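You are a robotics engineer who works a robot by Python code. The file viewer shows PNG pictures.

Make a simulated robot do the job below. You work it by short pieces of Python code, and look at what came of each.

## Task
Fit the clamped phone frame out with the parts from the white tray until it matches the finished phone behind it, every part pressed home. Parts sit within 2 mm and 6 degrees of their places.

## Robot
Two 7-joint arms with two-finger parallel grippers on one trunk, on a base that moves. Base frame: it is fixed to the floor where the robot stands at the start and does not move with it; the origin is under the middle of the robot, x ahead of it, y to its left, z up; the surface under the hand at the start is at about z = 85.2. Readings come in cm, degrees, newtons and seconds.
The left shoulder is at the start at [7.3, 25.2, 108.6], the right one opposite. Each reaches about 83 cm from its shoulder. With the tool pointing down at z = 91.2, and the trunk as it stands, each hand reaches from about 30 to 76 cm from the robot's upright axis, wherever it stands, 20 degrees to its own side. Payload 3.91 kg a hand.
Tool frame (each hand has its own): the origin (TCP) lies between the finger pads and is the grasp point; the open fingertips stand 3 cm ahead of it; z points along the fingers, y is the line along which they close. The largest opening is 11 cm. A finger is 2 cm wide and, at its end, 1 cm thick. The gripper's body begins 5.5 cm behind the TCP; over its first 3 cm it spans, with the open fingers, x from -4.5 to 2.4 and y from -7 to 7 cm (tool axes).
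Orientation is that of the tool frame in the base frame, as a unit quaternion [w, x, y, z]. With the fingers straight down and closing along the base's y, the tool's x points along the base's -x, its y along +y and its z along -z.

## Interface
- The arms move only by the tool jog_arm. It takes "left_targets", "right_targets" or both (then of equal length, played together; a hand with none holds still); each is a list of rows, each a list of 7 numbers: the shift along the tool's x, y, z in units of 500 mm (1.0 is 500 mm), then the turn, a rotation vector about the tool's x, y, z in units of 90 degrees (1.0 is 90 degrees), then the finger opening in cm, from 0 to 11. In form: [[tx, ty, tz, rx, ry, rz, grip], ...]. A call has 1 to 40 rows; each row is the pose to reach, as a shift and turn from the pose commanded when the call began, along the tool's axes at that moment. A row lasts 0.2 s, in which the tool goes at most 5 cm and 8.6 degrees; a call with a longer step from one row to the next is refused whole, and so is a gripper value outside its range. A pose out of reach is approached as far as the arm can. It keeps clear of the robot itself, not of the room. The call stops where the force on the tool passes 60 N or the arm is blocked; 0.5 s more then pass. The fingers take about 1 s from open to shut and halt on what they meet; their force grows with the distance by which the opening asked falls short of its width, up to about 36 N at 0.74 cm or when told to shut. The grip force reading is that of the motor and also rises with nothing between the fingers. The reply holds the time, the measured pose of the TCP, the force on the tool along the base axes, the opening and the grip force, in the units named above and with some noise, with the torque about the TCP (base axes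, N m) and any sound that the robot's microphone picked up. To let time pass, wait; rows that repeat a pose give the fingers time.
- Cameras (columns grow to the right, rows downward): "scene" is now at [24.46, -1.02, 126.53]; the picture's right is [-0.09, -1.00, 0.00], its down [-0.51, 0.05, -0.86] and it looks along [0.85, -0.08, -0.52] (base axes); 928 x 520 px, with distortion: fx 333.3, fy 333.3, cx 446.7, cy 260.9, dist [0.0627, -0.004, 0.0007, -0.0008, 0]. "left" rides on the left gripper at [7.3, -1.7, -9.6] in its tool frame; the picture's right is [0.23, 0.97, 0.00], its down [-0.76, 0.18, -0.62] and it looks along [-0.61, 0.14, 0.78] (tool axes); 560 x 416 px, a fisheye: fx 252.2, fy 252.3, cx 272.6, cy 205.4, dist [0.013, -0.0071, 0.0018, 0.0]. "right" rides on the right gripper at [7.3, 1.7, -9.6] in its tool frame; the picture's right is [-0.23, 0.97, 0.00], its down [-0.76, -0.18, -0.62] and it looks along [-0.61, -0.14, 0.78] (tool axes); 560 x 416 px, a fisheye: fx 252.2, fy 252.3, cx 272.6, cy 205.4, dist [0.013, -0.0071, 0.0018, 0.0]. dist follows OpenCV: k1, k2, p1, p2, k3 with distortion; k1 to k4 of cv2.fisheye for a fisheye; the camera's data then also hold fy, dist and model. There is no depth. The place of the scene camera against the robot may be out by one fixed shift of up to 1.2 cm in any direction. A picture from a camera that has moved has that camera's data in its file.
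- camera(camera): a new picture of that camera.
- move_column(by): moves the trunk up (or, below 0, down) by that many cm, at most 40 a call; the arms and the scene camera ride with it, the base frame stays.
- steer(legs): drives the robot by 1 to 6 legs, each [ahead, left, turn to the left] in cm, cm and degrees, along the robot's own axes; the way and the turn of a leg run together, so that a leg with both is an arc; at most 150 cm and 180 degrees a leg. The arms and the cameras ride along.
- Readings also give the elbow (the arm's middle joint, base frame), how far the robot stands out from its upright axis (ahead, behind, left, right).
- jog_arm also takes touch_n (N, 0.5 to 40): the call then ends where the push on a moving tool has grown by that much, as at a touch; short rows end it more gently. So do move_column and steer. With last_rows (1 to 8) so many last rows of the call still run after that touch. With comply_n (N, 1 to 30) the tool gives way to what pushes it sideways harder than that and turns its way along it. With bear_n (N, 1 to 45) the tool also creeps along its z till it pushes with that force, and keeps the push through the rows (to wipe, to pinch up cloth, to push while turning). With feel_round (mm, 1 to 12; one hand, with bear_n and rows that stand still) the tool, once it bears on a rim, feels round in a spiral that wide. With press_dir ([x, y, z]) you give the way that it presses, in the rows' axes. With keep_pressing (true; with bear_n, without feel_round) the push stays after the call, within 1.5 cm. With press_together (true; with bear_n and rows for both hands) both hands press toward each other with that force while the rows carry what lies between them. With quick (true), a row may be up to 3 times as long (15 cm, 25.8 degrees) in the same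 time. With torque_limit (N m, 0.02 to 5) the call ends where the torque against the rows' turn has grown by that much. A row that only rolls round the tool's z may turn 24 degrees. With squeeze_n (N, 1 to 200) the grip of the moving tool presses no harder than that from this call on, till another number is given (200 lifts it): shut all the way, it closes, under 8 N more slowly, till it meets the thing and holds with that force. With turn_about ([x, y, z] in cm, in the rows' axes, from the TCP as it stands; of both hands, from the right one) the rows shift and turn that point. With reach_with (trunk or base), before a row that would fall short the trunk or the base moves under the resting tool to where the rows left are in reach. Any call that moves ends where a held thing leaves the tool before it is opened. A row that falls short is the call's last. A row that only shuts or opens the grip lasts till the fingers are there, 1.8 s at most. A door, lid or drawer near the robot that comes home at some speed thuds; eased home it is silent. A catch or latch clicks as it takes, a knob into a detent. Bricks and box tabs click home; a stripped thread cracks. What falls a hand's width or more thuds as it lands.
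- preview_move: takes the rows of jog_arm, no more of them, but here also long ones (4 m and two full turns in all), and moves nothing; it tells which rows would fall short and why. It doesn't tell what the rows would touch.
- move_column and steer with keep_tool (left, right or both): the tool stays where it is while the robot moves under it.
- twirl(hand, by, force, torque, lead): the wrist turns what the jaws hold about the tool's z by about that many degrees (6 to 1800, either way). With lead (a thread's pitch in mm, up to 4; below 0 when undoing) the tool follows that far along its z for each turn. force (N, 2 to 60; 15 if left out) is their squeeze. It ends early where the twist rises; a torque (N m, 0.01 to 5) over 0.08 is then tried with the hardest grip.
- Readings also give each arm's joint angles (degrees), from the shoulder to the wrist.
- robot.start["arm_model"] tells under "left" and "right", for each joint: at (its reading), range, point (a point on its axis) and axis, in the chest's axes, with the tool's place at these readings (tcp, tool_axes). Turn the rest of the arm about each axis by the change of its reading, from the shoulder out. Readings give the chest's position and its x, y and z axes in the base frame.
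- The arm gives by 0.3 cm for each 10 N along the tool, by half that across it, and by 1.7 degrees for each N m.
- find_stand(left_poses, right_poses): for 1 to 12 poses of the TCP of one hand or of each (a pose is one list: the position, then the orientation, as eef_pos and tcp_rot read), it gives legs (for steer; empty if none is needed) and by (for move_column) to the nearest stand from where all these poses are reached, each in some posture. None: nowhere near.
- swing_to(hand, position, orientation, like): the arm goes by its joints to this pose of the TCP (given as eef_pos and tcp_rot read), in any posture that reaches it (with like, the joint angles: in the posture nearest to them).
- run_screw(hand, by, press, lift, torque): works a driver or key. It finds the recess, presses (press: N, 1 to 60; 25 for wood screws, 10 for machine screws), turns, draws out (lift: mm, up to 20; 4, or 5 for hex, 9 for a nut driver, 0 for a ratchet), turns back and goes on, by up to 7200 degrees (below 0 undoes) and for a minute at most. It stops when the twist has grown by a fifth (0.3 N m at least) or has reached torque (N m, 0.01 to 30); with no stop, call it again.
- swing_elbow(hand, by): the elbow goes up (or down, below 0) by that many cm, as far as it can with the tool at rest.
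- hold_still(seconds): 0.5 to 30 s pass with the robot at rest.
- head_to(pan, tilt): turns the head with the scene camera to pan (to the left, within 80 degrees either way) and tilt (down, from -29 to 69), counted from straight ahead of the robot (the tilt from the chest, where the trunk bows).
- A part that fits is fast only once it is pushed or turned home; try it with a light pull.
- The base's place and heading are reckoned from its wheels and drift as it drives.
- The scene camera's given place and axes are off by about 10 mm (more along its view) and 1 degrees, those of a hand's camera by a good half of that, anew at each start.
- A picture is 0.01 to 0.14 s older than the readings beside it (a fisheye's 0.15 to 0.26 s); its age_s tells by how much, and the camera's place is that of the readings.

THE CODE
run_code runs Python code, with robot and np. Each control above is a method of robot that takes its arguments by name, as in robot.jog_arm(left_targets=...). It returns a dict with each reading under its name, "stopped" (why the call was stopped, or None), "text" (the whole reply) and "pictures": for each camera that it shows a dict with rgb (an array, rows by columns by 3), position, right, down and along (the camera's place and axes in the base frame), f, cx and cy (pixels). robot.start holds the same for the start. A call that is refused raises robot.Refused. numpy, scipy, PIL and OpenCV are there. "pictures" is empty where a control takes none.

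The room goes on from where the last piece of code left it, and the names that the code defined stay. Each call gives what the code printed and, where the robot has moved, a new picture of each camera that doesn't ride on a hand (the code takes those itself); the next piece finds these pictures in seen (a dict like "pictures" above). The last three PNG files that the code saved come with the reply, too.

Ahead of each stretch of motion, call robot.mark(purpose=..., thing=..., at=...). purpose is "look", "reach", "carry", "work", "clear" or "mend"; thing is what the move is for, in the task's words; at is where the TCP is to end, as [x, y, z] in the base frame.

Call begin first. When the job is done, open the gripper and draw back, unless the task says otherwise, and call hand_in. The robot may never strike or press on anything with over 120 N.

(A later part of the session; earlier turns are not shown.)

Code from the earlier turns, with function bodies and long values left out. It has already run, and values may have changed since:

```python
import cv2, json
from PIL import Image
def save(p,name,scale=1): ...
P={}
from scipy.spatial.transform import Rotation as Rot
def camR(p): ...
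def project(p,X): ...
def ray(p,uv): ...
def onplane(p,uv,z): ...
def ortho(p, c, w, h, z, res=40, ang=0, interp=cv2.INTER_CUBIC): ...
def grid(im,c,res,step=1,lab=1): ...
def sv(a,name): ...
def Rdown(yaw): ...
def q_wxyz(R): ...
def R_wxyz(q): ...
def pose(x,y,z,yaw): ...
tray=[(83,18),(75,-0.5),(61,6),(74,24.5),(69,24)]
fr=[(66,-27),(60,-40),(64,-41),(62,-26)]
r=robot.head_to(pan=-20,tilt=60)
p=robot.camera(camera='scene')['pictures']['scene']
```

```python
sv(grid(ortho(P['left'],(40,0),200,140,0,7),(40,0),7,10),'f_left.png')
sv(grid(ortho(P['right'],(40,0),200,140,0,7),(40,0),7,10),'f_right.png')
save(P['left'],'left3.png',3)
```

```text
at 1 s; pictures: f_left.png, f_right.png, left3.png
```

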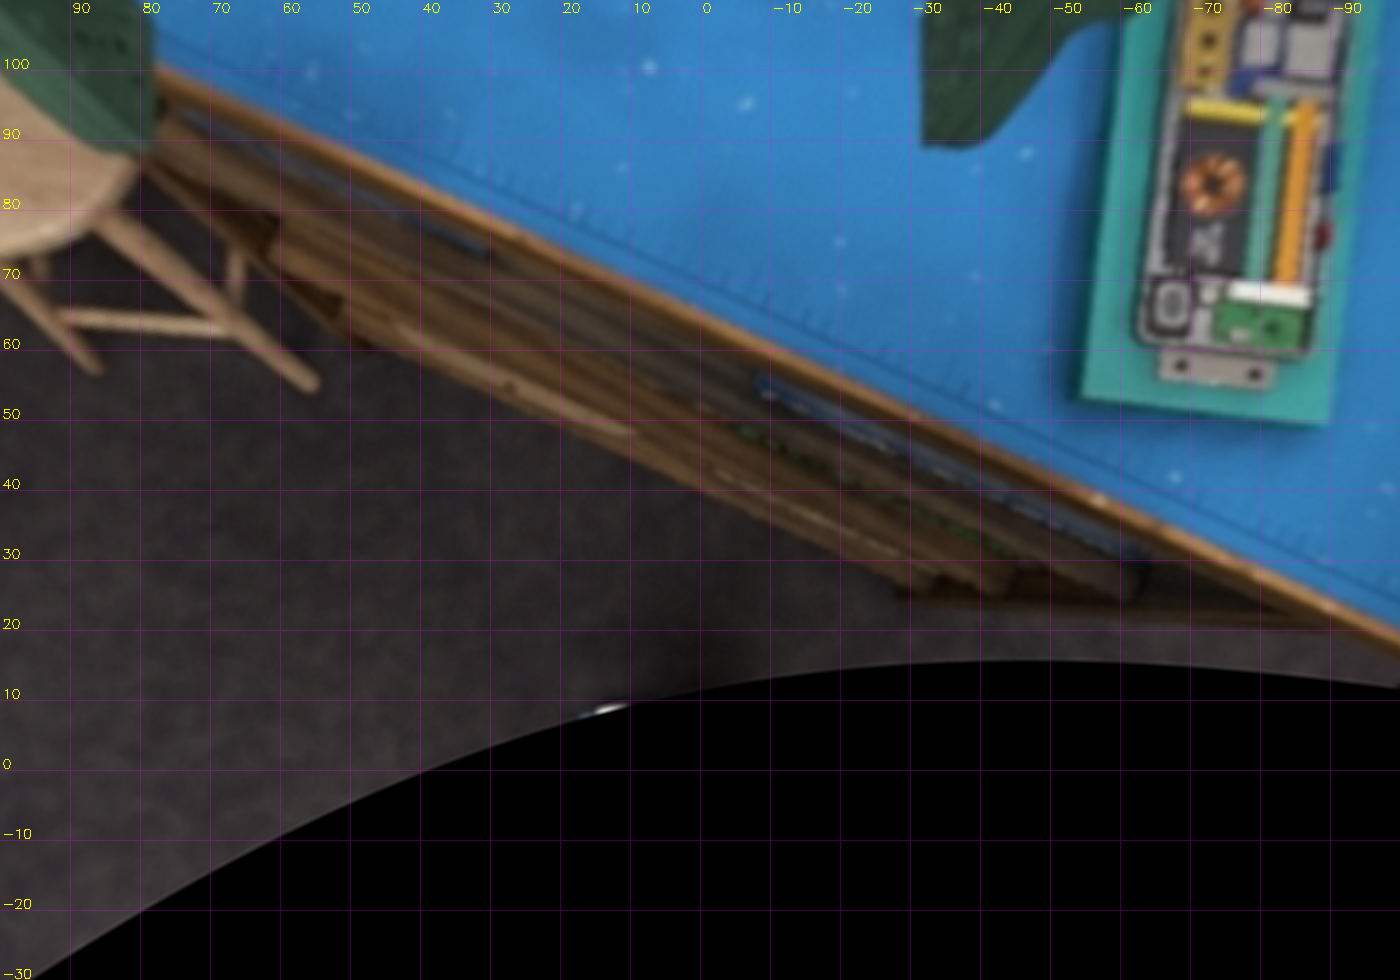

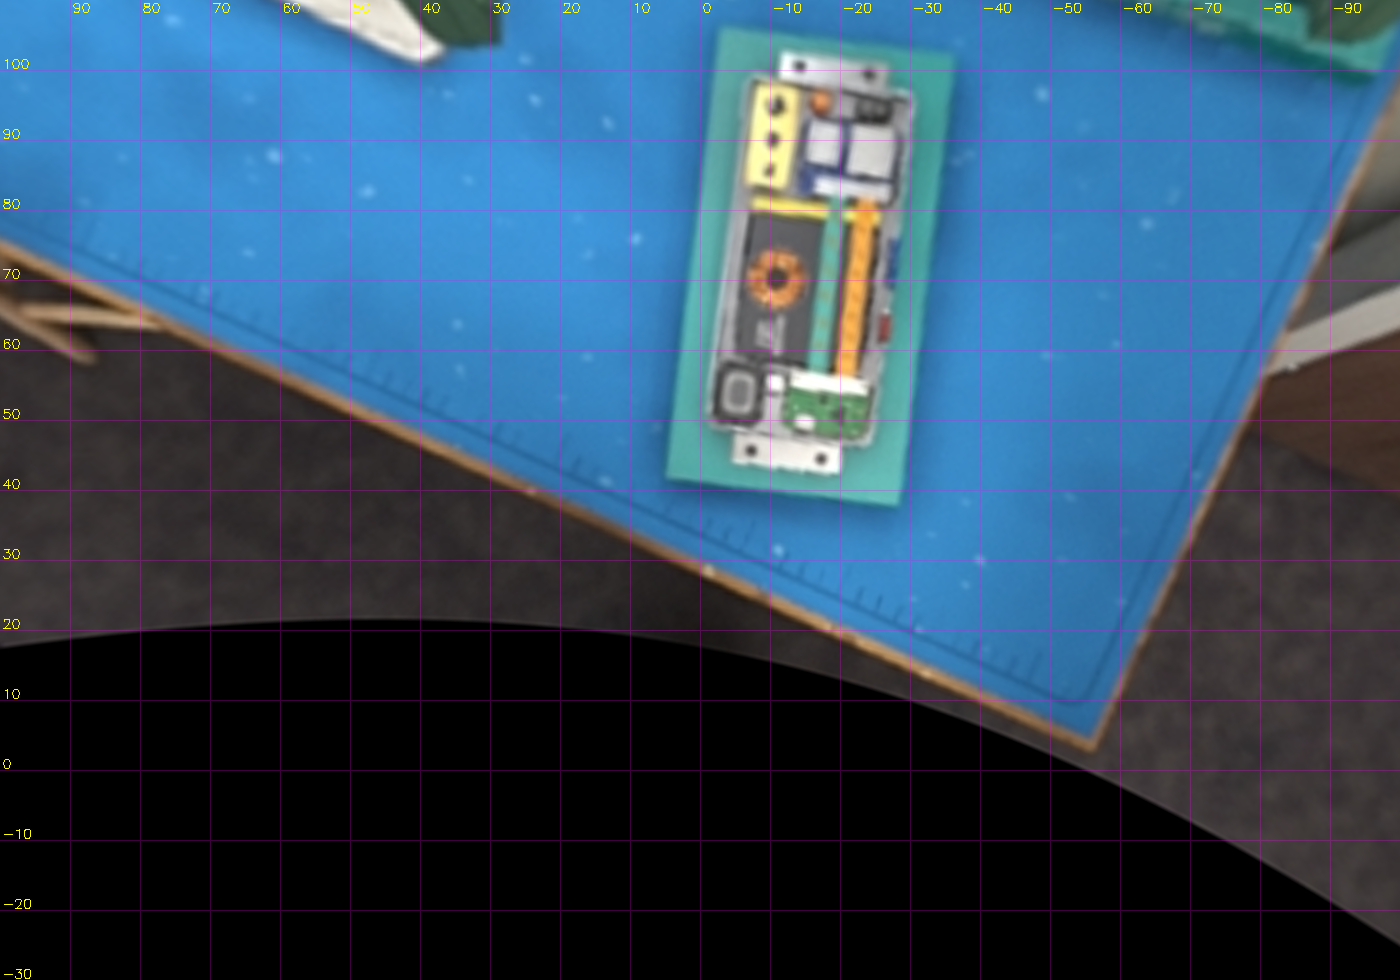

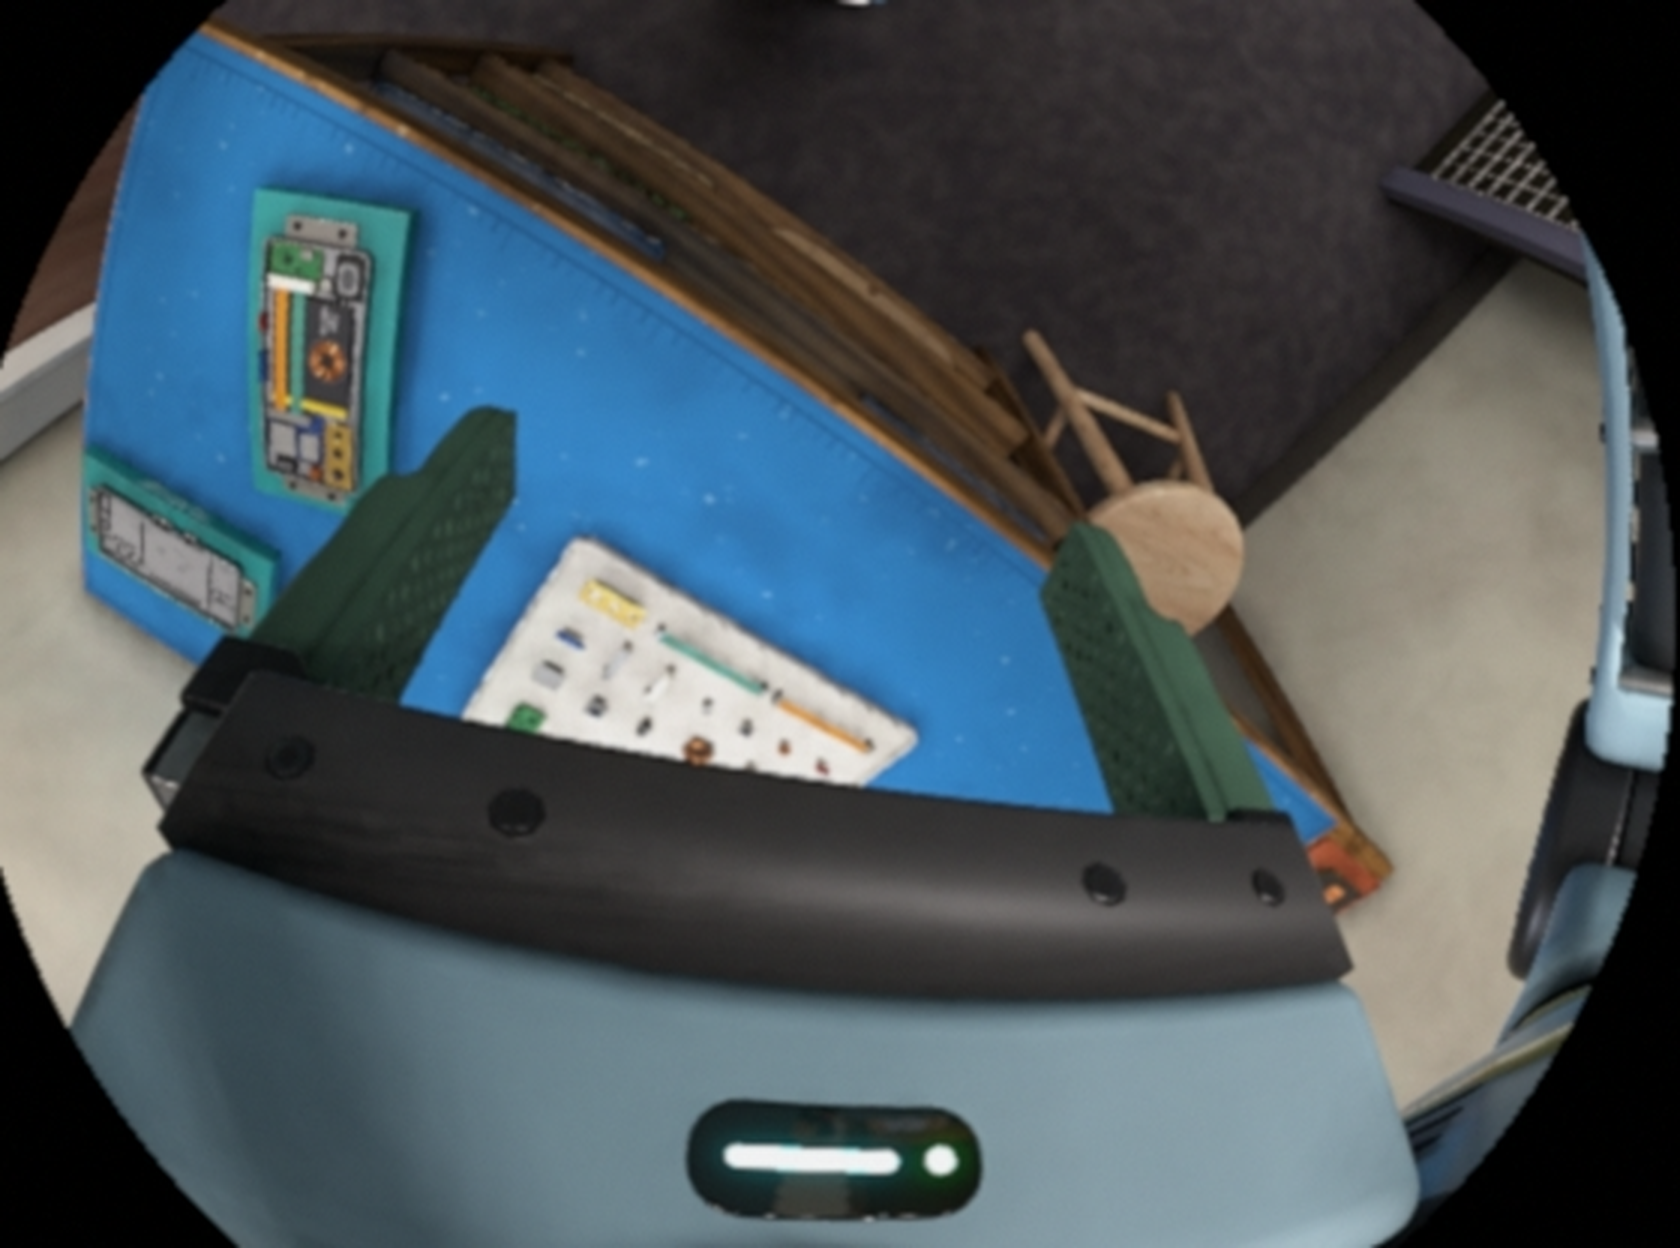

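```python
from scipy.optimize import least_squares
AM=robot.start['arm_model']
def fk(hand,q):
    m=AM[hand]; Rm=np.eye(3); t=np.zeros(3); pts=[]; axs=[]
    for i in range(7):
        a=np.array(m['axis'][i]); a=a/np.linalg.norm(a); p0=np.array(m['point'][i])
        pts.append(Rm@p0+t); axs.append(Rm@a)
        th=np.radians(q[i]-m['at'][i]); K=np.array([[0,-a[2],a[1]],[a[2],0,-a[0]],[-a[1],a[0],0]])
        Ri=np.eye(3)+np.sin(th)*K+(1-np.cos(th))*K@K
        t=t+Rm@(p0-Ri@p0); Rm=Rm@Ri
    return Rm@np.array(m['tcp'])+t, Rm@np.array(m['tool_axes']).T, np.array(pts), np.array(axs)
C0=np.array(robot.start['chest position']); CA=np.array(robot.start['chest axes']).T
for h in ['left','right']:
    p_,R_,pts,axs=fk(h,AM[h]['at']); print(C0+CA@p_, (CA@R_).round(2), (C0+pts@CA.T).round(1))
```

```text
[ 34.07669   13.12     115.575221] [[-1.  0.  0.]
 [ 0.  1. -0.]
 [-0. -0. -1.]] [[  7.3  18.2 108.5]
 [  7.3  25.2 108.5]
 [ 15.2  30.5 111.6]
 [ 34.4  40.6 120.6]
 [ 36.   32.1 126.1]
 [ 34.1  13.1 134.6]
 [ 34.1  13.1 129.1]]
[ 40.076135 -16.12     118.639163] [[-1. -0. -0.]
 [-0.  1.  0.]
 [ 0.  0. -1.]] [[  7.3 -18.2 108.5]
 [  7.3 -25.2 108.5]
 [ 14.4 -31.  112.4]
 [ 32.1 -42.2 123.1]
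 [ 36.3 -34.6 128.8]
 [ 40.1 -16.1 137.6]
 [ 40.1 -16.1 132.1]]
at 1 s; pictures: none, as the robot has not moved
```

```python
def snap(c,n=1):
    ims=[]
    for i in range(n):
        r=robot.camera(camera=c); p=r['pictures'][c]; ims.append(p['rgb'].astype(np.float32))
    p=dict(p); p['stack_std']=float(np.std(ims,0)[150:250,200:350].mean()) if n>1 else 0
    p['rgb']=np.clip(np.mean(ims,0)+0.5,0,255).astype(np.uint8)
    return p,r
pl,r=snap('left',4); print(r['text']); print(r.keys())
pr,r=snap('right',4)
print(pl['stack_std'],pr['stack_std'])
print({k:v for k,v in pl.items() if k!='rgb'})
def crop(p,x0,y0,x1,y1,s): 
    return cv2.resize(p['rgb'][y0:y1,x0:x1],None,fx=s,fy=s,interpolation=cv2.INTER_CUBIC)
a=crop(pl,60,50,200,230,6); b=crop(pr,220,30,360,210,6)
sv(np.hstack([a,b]),'cmp.png')
```

```text
taken
dict_keys(['stopped', 'text', 'taken', 'pictures'])
1.664907455444336 9.337300300598145
{'position': array([ 26.84,  11.59, 125.15]), 'right': array([-2.268e-01,  9.740e-01, -1.000e-04]), 'down': array([0.7621, 0.1776, 0.6226]), 'along': array([ 0.6064,  0.1411, -0.7826]), 'f': 252.2, 'cx': 272.6, 'cy': 205.4, 'fy': 252.3, 'dist': array([ 0.013 , -0.0071,  0.0018,  0.    ]), 'model': 'fisheye', 'age_s': 0.229, 'stack_std': 1.664907455444336}
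at 1 s; pictures: cmp.png
```

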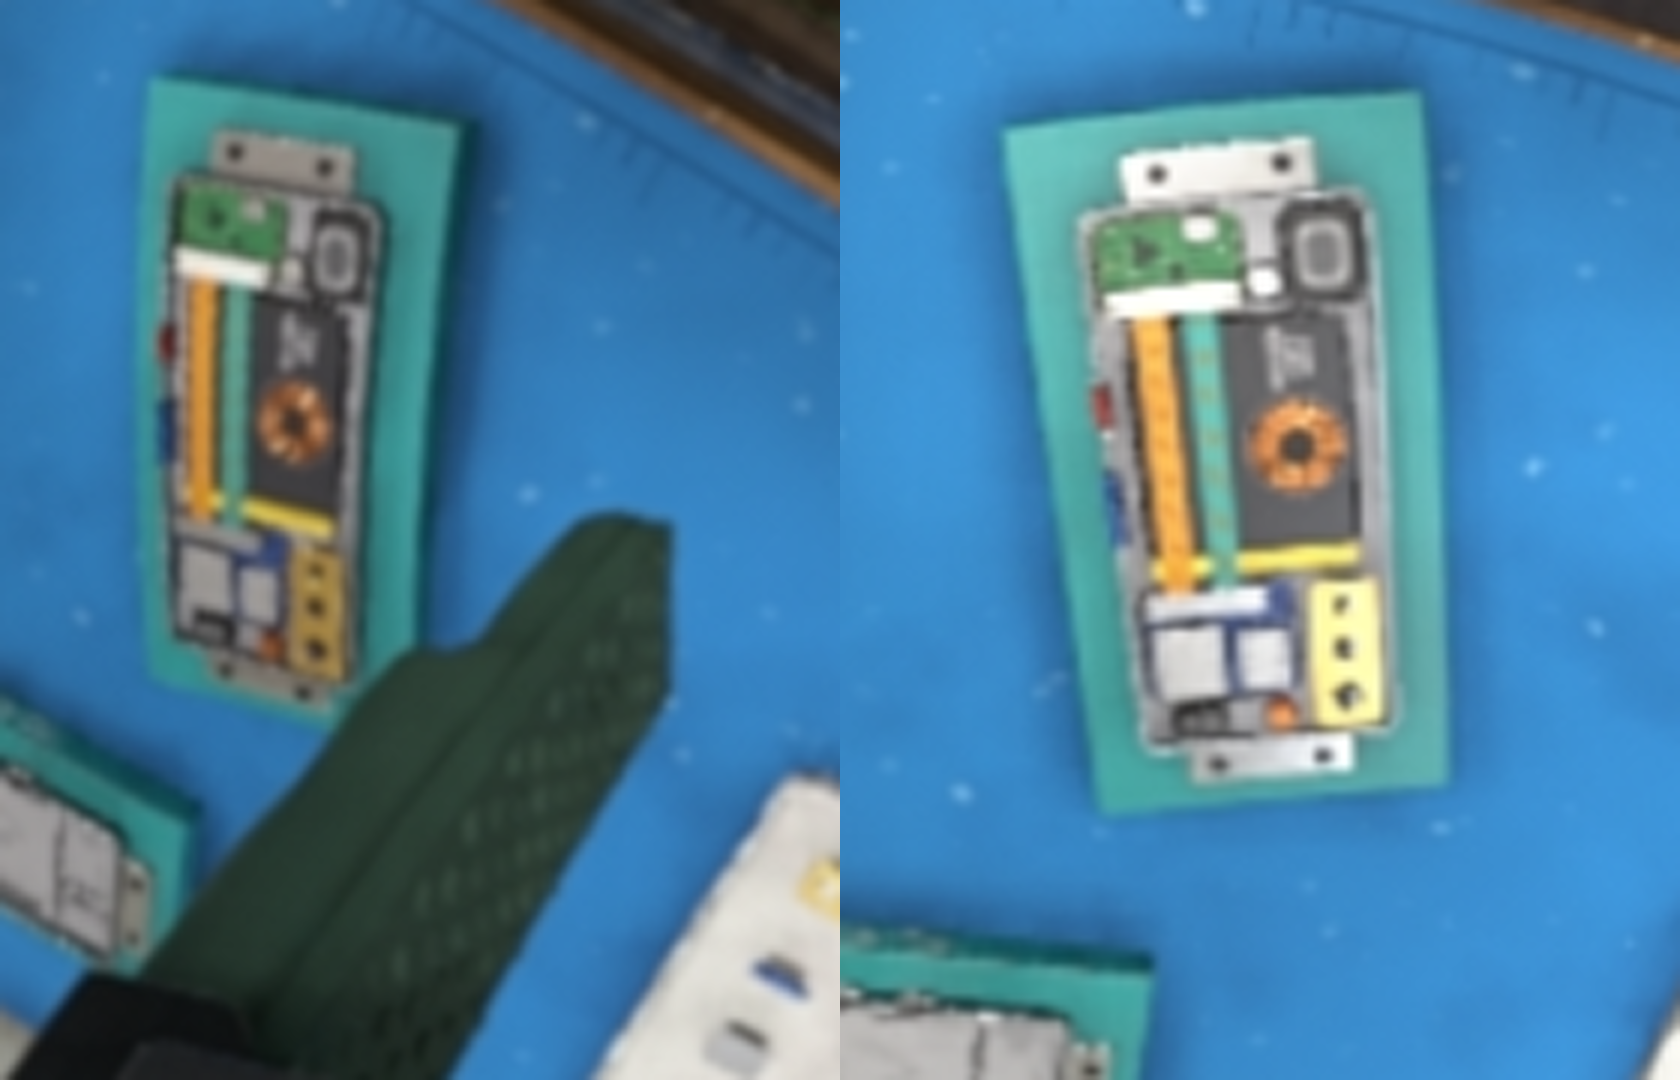

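```python
robot.mark(purpose="reach",thing="stand from which the left hand reaches tray and phone frame",at=[35.8,-23.9,115.7])
r=robot.steer(legs=[[6.7,0,-55]])
print(r['text'])
LAST=r
p,_=snap('left',3); P['l1']=p; save(p,'l1.png',2)
print({k:v for k,v in p.items() if k!='rgb'})
```

```text
t: 4.0
left_eef_pos: [36.0, -23.36, 115.57]
left_tcp_rot: [0.0, 0.463, 0.886, 0.001]
left_wrist_force: [0.5, 0.0, -0.4]
left_moment: [0.03, 0.01, -0.01]
left_width: 11.02
left_grip_force: 0.0
left_joint angles: [142.1, 32.1, -63.0, 115.6, 125.8, -113.8, 95.7]
left_elbow: [59.07, -7.77, 120.54]
right_eef_pos: [15.68, -45.07, 118.65]
right_tcp_rot: [-0.001, 0.462, 0.887, 0.0]
right_wrist_force: [-0.1, 0.4, 0.5]
right_moment: [0.02, -0.02, 0.0]
right_width: 11.01
right_grip_force: 0.1
right_joint angles: [149.4, 35.4, -73.0, 102.5, -56.9, 115.2, -101.6]
right_elbow: [-10.32, -53.42, 123.24]
trunk travel left (down, up): [-35.0, 16.4]
robot x, y, heading: [5.83, -3.54, -54.9]
stands out: [44.6, 30.6, 48.0, 49.3]
chest position: [8.97, -7.6, 109.61]
chest axes: [[0.4926, -0.7043, -0.5112], [0.8194, 0.5733, -0.0002], [0.2932, -0.4188, 0.8595]]
head pan, tilt: [-7.8, 36.0]
{'position': array([ 30.52, -18.42, 125.19]), 'right': array([ 6.679e-01,  7.443e-01, -3.000e-04]), 'down': array([ 0.582 , -0.5219,  0.6236]), 'along': array([ 0.464 , -0.4166, -0.7817]), 'f': 252.2, 'cx': 272.6, 'cy': 205.4, 'fy': 252.3, 'dist': array([ 0.013 , -0.0071,  0.0018,  0.    ]), 'model': 'fisheye', 'age_s': 0.214, 'stack_std': 5.173104286193848}
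at 4 s; pictures: scene, l1.png
```

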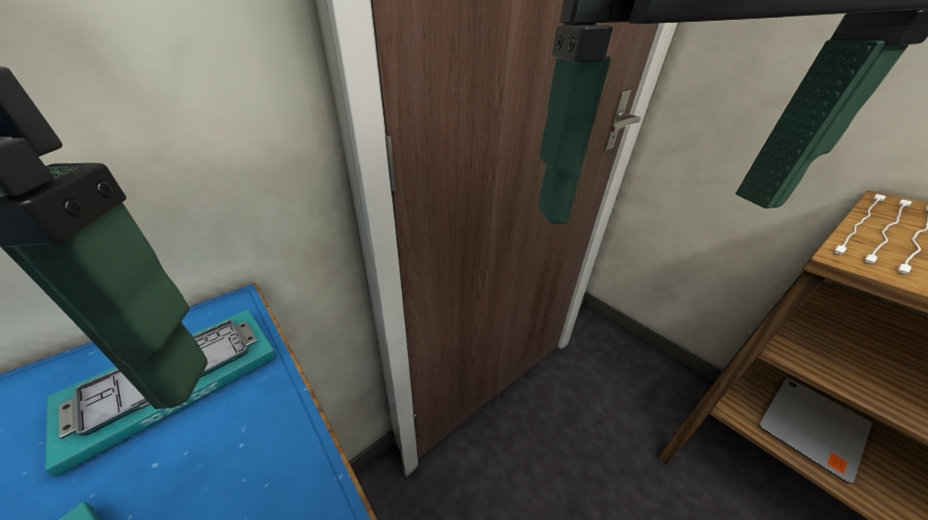

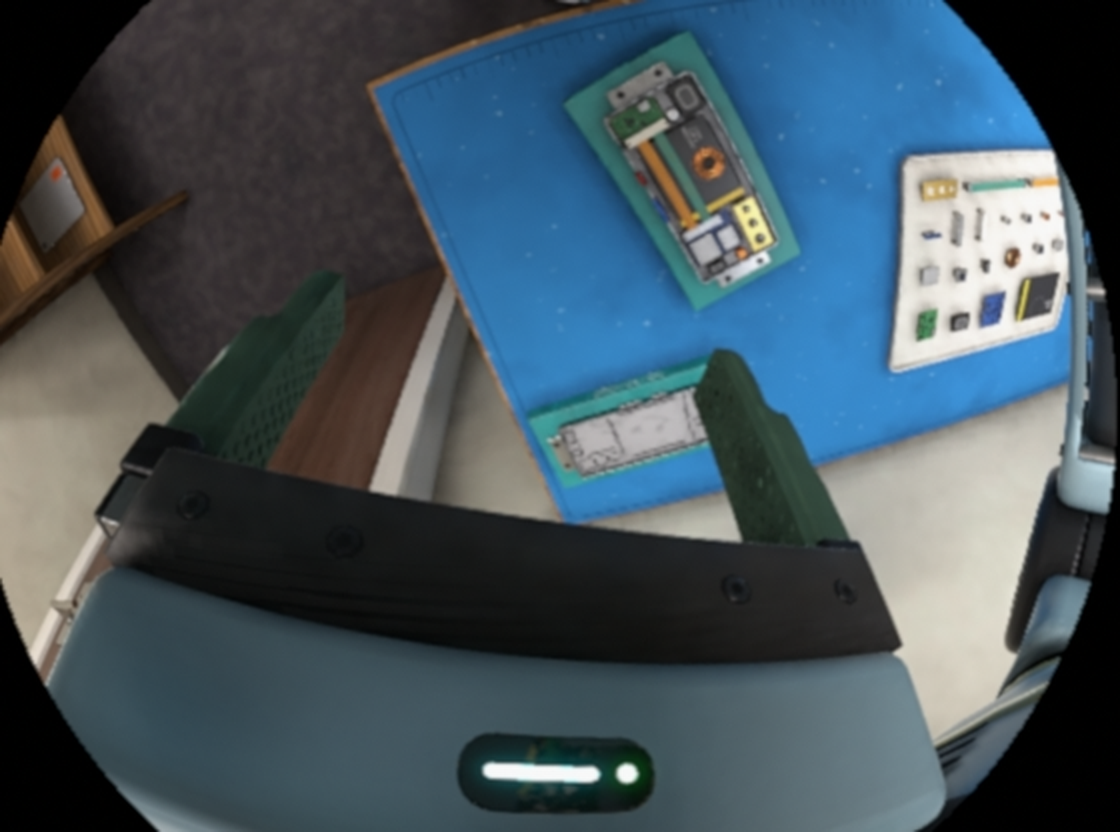

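```python
from scipy.spatial.transform import Slerp
LOG=[]
def cur():
    return np.array(LAST['left_eef_pos'],float), R_wxyz(LAST['left_tcp_rot'])
def yaw_of(R):
    m=R.as_matrix(); return np.degrees(np.arctan2(-m[0,1],m[1,1]))
def rel_row(p0,R0,p,R,g):
    return list(map(float,R0.inv().apply(np.array(p,float)-p0)/50))+list(map(float,(R0.inv()*R).as_rotvec(degrees=True)/90))+[float(g)]
def prev(wps):
    p0,R0=cur()
    rows=[rel_row(p0,R0,w[:3],Rdown(w[3]),11) for w in wps]
    return robot.preview_move(left_targets=rows)
for name,w in dict(ph1=[(46,-16,96,-25)],ph2=[(46,-16,96,-25),(53,-15,93,0)],ph3=[(46,-16,96,-90),(46,-16,93,-90)],ph4=[(46,-16,96,0),(46,-13,93,90)],
   fr1=[(64,-41,96,-20),(64,-41,90,-20)],fr2=[(64,-41,96,-110),(64,-41,90,-110)],fr3=[(64,-41,96,20),(64,-41,90,70)],
   t1=[(65,-15,98,-25),(83,18,96,-25),(83,18,88.5,-25)],t2=[(65,-15,98,-60),(83,18,96,-115),(83,18,88.5,-115)],t3=[(65,-15,98,0),(83,18,96,65),(83,18,88.5,65)],
   t4=[(65,-15,98,-60),(74,24,96,-115),(74,24,88.5,-115)],t5=[(65,-15,98,0),(74,24,96,65),(74,24,88.5,65)]).items():
    r=prev(w); print(name,r['text'])
print(r.keys())
```

```text
ph1 every row is in reach
ph2 every row is in reach
ph3 every row is in reach
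ph4 left hand would fall short: row 2 (row 2: joint 1, 4, 7 at its end (1 is at the shoulder); short by 2.0 cm and 44.0 degrees; the last pose is in reach with the trunk moved by -10.0 cm; with reach_with the robot looks for a place from which the rows are in reach)
fr1 every row is in reach
fr2 every row is in reach
fr3 every row is in reach
t1 every row is in reach
t2 every row is in reach
t3 every row is in reach
t4 every row is in reach
t5 every row is in reach
dict_keys(['stopped', 'text', 'every row is in reach', 'pictures'])
at 4 s; pictures: scene
```

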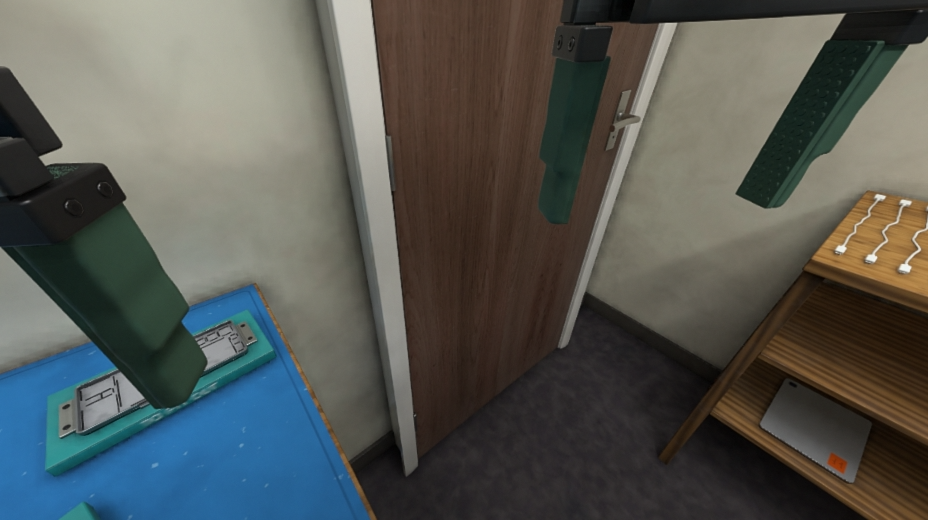

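```python
def Rof(s): return Rdown(s[3])*Rot.from_rotvec([s[4],s[5],0],degrees=True)
p0,R0=cur()
CMD=np.array([p0[0],p0[1],p0[2],yaw_of(R0),0,0,11.0])   # x y z yaw tiltx tilty grip  (commanded, my bookkeeping)
print(CMD)
def W(x=None,y=None,z=None,yaw=None,g=None,tx=None,ty=None,v=18,w=36):
    return dict(s=[x,y,z,yaw,tx,ty,g],v=v,w=w)
def plan(wps,smooth=0.4,start=None):
    s=(CMD if start is None else start).copy(); T=[0]; S=[s.copy()]
    for w in wps:
        n=np.array([s[i] if w['s'][i] is None else w['s'][i] for i in range(7)],float)
        d=max(np.linalg.norm(n[:3]-s[:3])/w['v'],np.linalg.norm(n[3:6]-s[3:6])/w['w'],abs(n[6]-s[6])/12,1e-3)
        T.append(T[-1]+d); S.append(n); s=n
    S=np.array(S); T=np.array(T)
    tot=T[-1]+smooth; N=int(np.ceil(tot/0.2-1e-6)); 
    ts=np.arange(1,N+1)/N*tot
    off=np.linspace(-smooth,0,21)
    out=np.array([[np.interp(t+off,T,S[:,k]).mean() for k in range(7)] for t in ts])
    out[-1]=S[-1]
    return out
def rows_of(states,base=None):
    b=CMD if base is None else base
    return [rel_row(b[:3],Rof(b),s[:3],Rof(s),np.clip(s[6],0,11)) for s in states]
def brief(r):
    print('t',r['t'],'pos',r['left_eef_pos'],'yaw %.2f'%yaw_of(R_wxyz(r['left_tcp_rot'])),'F',r['left_wrist_force'],'M',r['left_moment'],'w',r['left_width'],'gf',r['left_grip_force'],'elb z',r['left_elbow'][2],'q',r['left_joint angles'])
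    known=set(robot.start.keys())
    ex={k:v for k,v in r.items() if k not in known}
    if r['stopped'] or ex: print('   stopped:',r['stopped'],ex)
def go(wps,smooth=0.4,hold=0,**kw):
    global CMD,LAST
    st=plan(wps,smooth)
    if hold: st=np.vstack([st]+[st[-1:]]*hold)
    i=0
    while i<len(st):
        ch=st[i:i+40]
        r=robot.jog_arm(left_targets=rows_of(ch),**kw); LAST=r; LOG.append(r)
        CMD=ch[-1].copy(); i+=40
        if r['stopped']:
            print(r['text']); break
    brief(r)
    return r
VIEWS=[]
def look(tag,n=3):
    p,_=snap('left',n); p['tag']=tag; p['cmd']=CMD.copy(); p['eef']=np.array(LAST['left_eef_pos']); p['rot']=list(LAST['left_tcp_rot']); p['width']=LAST['left_width']; p['q']=list(LAST['left_joint angles']); p['chest']=(LAST['chest position'],LAST['chest axes'])
    p['id']=len(VIEWS); VIEWS.append(p); return p
robot.mark(purpose="look",thing="finished phone",at=[45.5,-14,95])
go([W(45.5,-14,95,-20)])
p=look('ph'); save(p,'v.png',3); print(p['position'])
sv(ortho(p,(45.5,-14.5),14,24,87.5,45,ang=-5),'o1.png')
```

```text
[ 36.         -23.36       115.57       -55.18078614   0.
   0.          11.        ]
t 6.1 pos [45.06, -14.77, 96.5] yaw -22.15 F [0.1, 0.2, 1.7] M [0.01, -0.01, 0.0] w 11.02 gf 0.2 elb z 111.37 q [129.0, 66.9, -82.5, 143.8, 104.3, -96.2, 110.9]
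   stopped: None {'left hand out of reach, approached as far as the arm can': 'row 8 (row 8: joint 4 at its end (1 is at the shoulder); short by 0.7 cm and 1.0 degrees)', "left joints allow a turn about the tool's z of": [280.0, -60.0]}
[ 37.64 -13.45 106.01]
at 6 s; pictures: scene, v.png, o1.png
```

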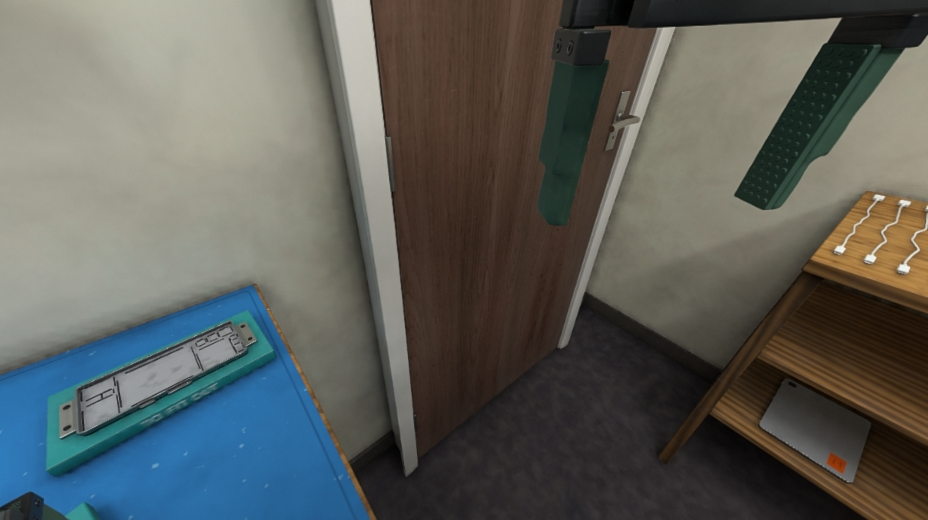

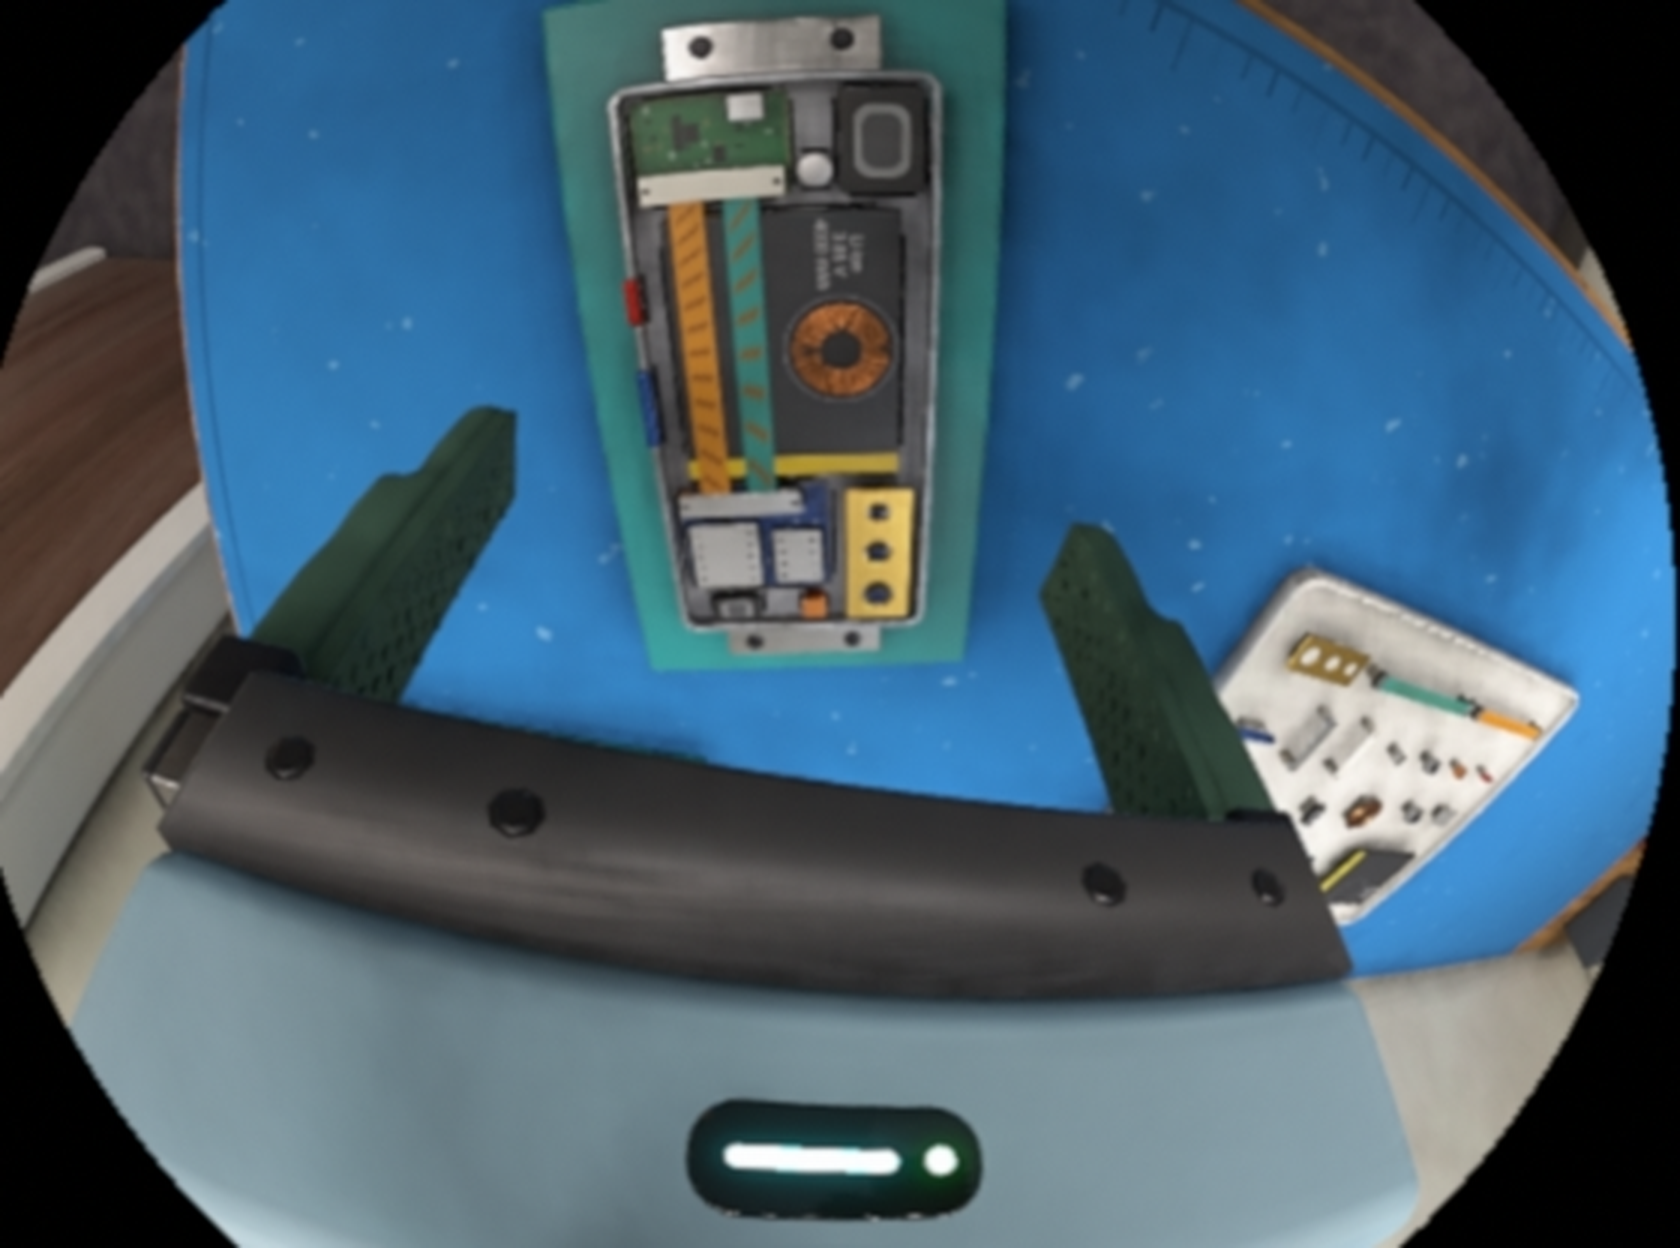

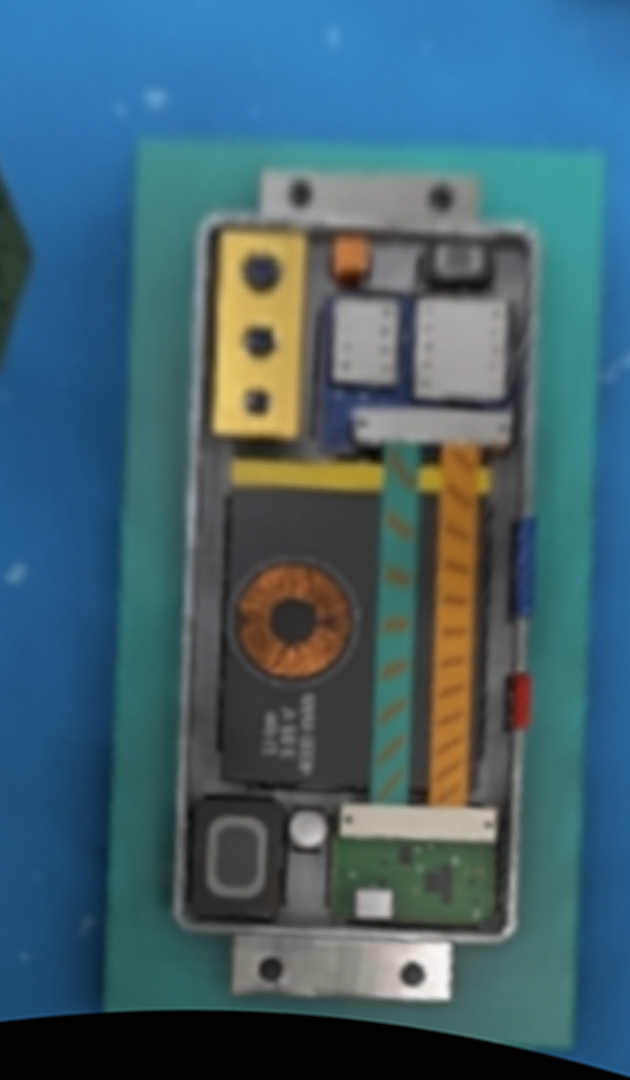

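```python
def resync():
    global CMD
    p0,R0=cur(); y=yaw_of(R0); y+=360*round((CMD[3]-y)/360)
    t=(Rdown(y).inv()*R0).as_rotvec(degrees=True)
    CMD=np.array([p0[0],p0[1],p0[2],y+0,t[0],t[1],CMD[6]])
resync(); print(CMD)
robot.mark(purpose="look",thing="finished phone",at=[53,-16,94])
go([W(53,-16,94,-35,tx=0,ty=0)])
p=look('ph'); save(p,'v.png',3); print(p['position'],CMD)
```

```text
[ 4.50600000e+01 -1.47700000e+01  9.65000000e+01 -2.21477207e+01
  2.20186152e-02  1.12501475e-01  1.10000000e+01]
t 7.5 pos [52.94, -15.9, 93.99] yaw -34.80 F [-0.2, 0.2, -0.4] M [-0.02, 0.03, 0.02] w 11.02 gf 0.0 elb z 109.39 q [123.1, 73.2, -84.1, 132.8, 96.2, -95.6, 80.1]
   stopped: None {"left joints allow a turn about the tool's z of": [250.0, -90.0]}
[ 46.09 -13.22 103.54] [ 53. -16.  94. -35.   0.   0.  11.]
at 7 s; pictures: scene, v.png
```

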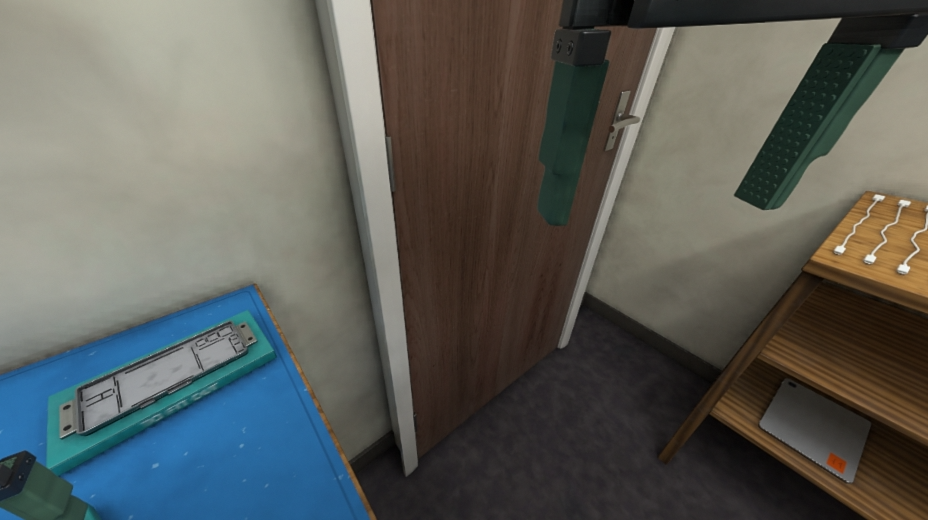

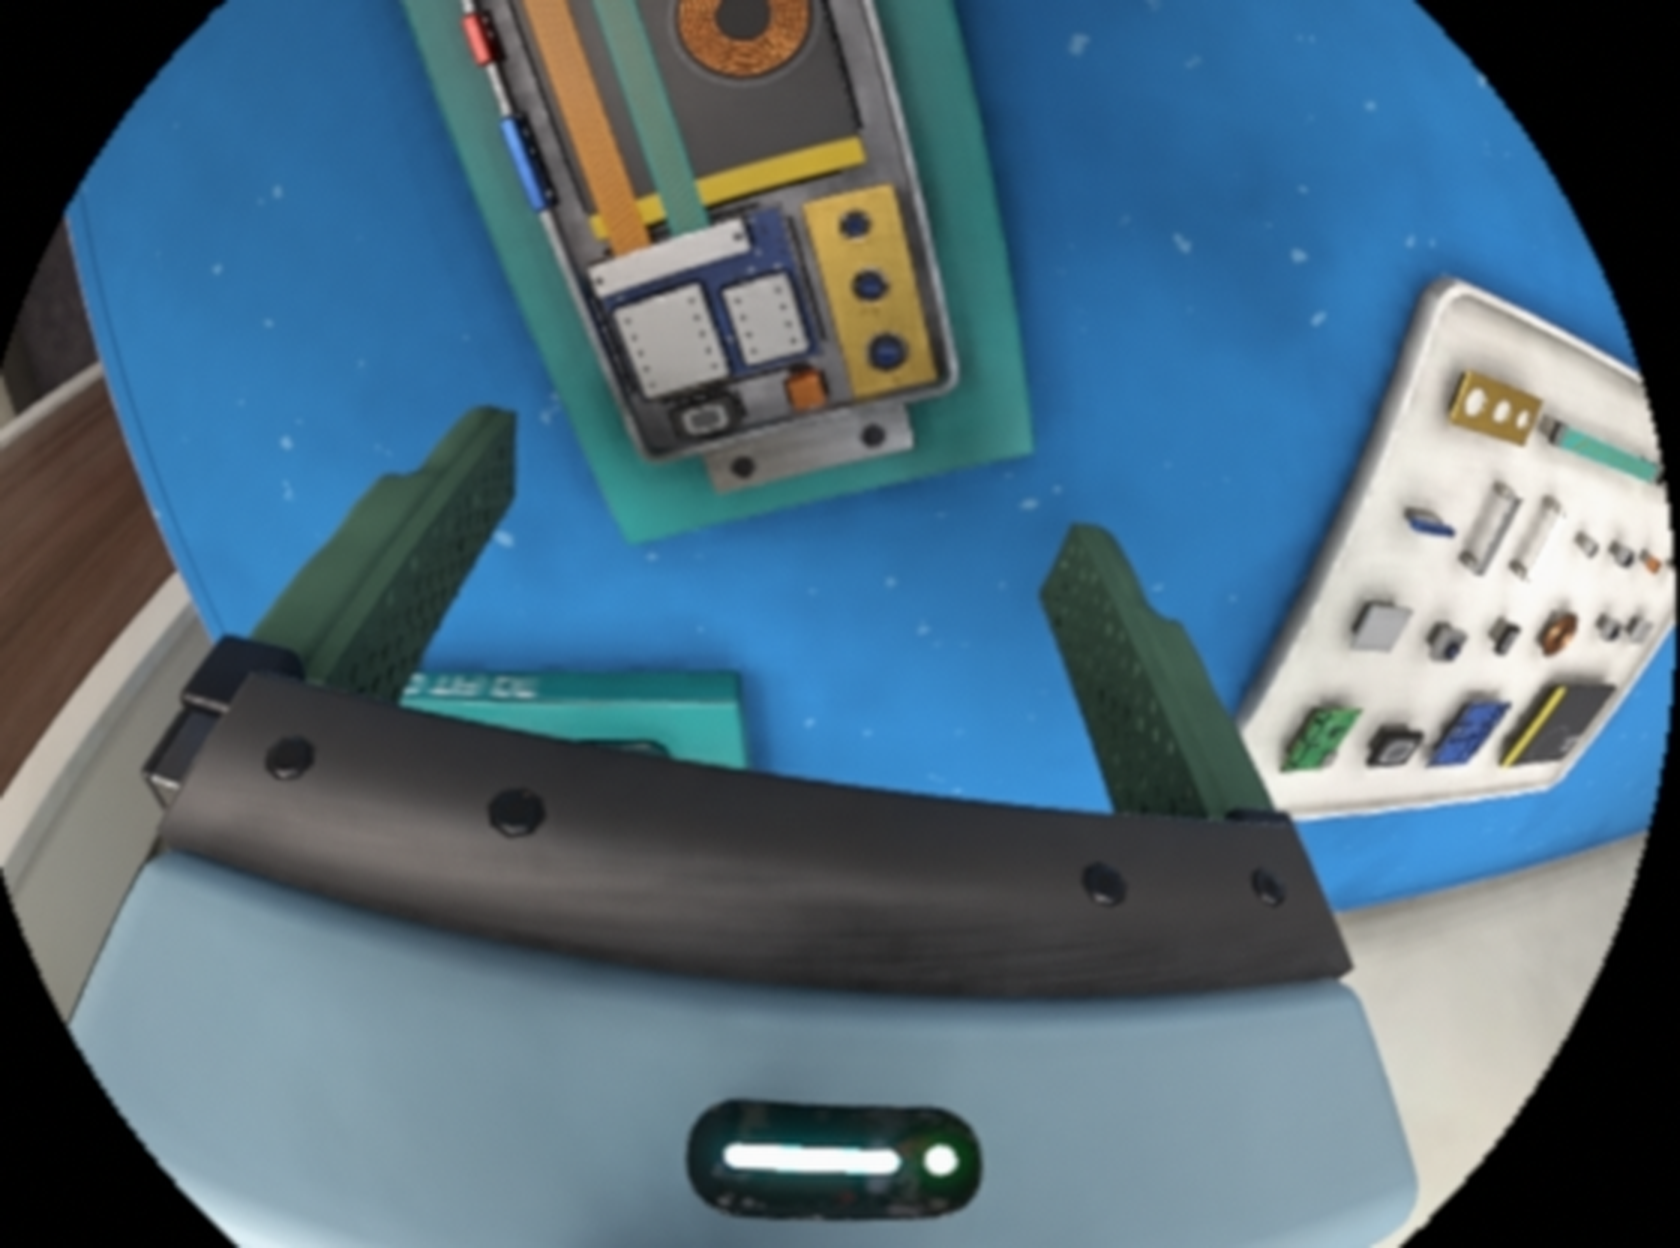

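```python
robot.mark(purpose="look",thing="finished phone",at=[50,-15,94])
go([W(50,-15,94,-105)])
p=look('ph'); save(p,'v.png',3); print(p['position'],CMD)
robot.mark(purpose="look",thing="finished phone",at=[50.5,-20,94])
go([W(50.5,-20,94,-195)])
p=look('ph'); save(p,'v2.png',3); print(p['position'],CMD)
```

```text
t 10.2 pos [49.85, -15.03, 93.89] yaw -104.95 F [0.0, 0.3, -0.5] M [0.0, -0.01, -0.01] w 11.02 gf 0.0 elb z 109.82 q [125.1, 72.5, -84.6, 138.4, 98.0, -95.5, 16.5]
   stopped: None {"left joints allow a turn about the tool's z of": [180.0, -150.0]}
[ 50.04  -7.58 103.58] [  50.  -15.   94. -105.    0.    0.   11.]
t 13.7 pos [50.5, -19.92, 93.96] yaw 164.94 F [-0.7, -0.3, -0.5] M [0.03, 0.02, 0.02] w 11.02 gf 0.1 elb z 109.39 q [120.5, 63.6, -82.4, 129.9, 95.1, -96.2, -73.5]
   stopped: None {"left joints allow a turn about the tool's z of": [100.0, -240.0]}
[ 57.92 -20.29 103.53] [  50.5  -20.    94.  -195.     0.     0.    11. ]
at 14 s; pictures: scene, v.png, v2.png
```

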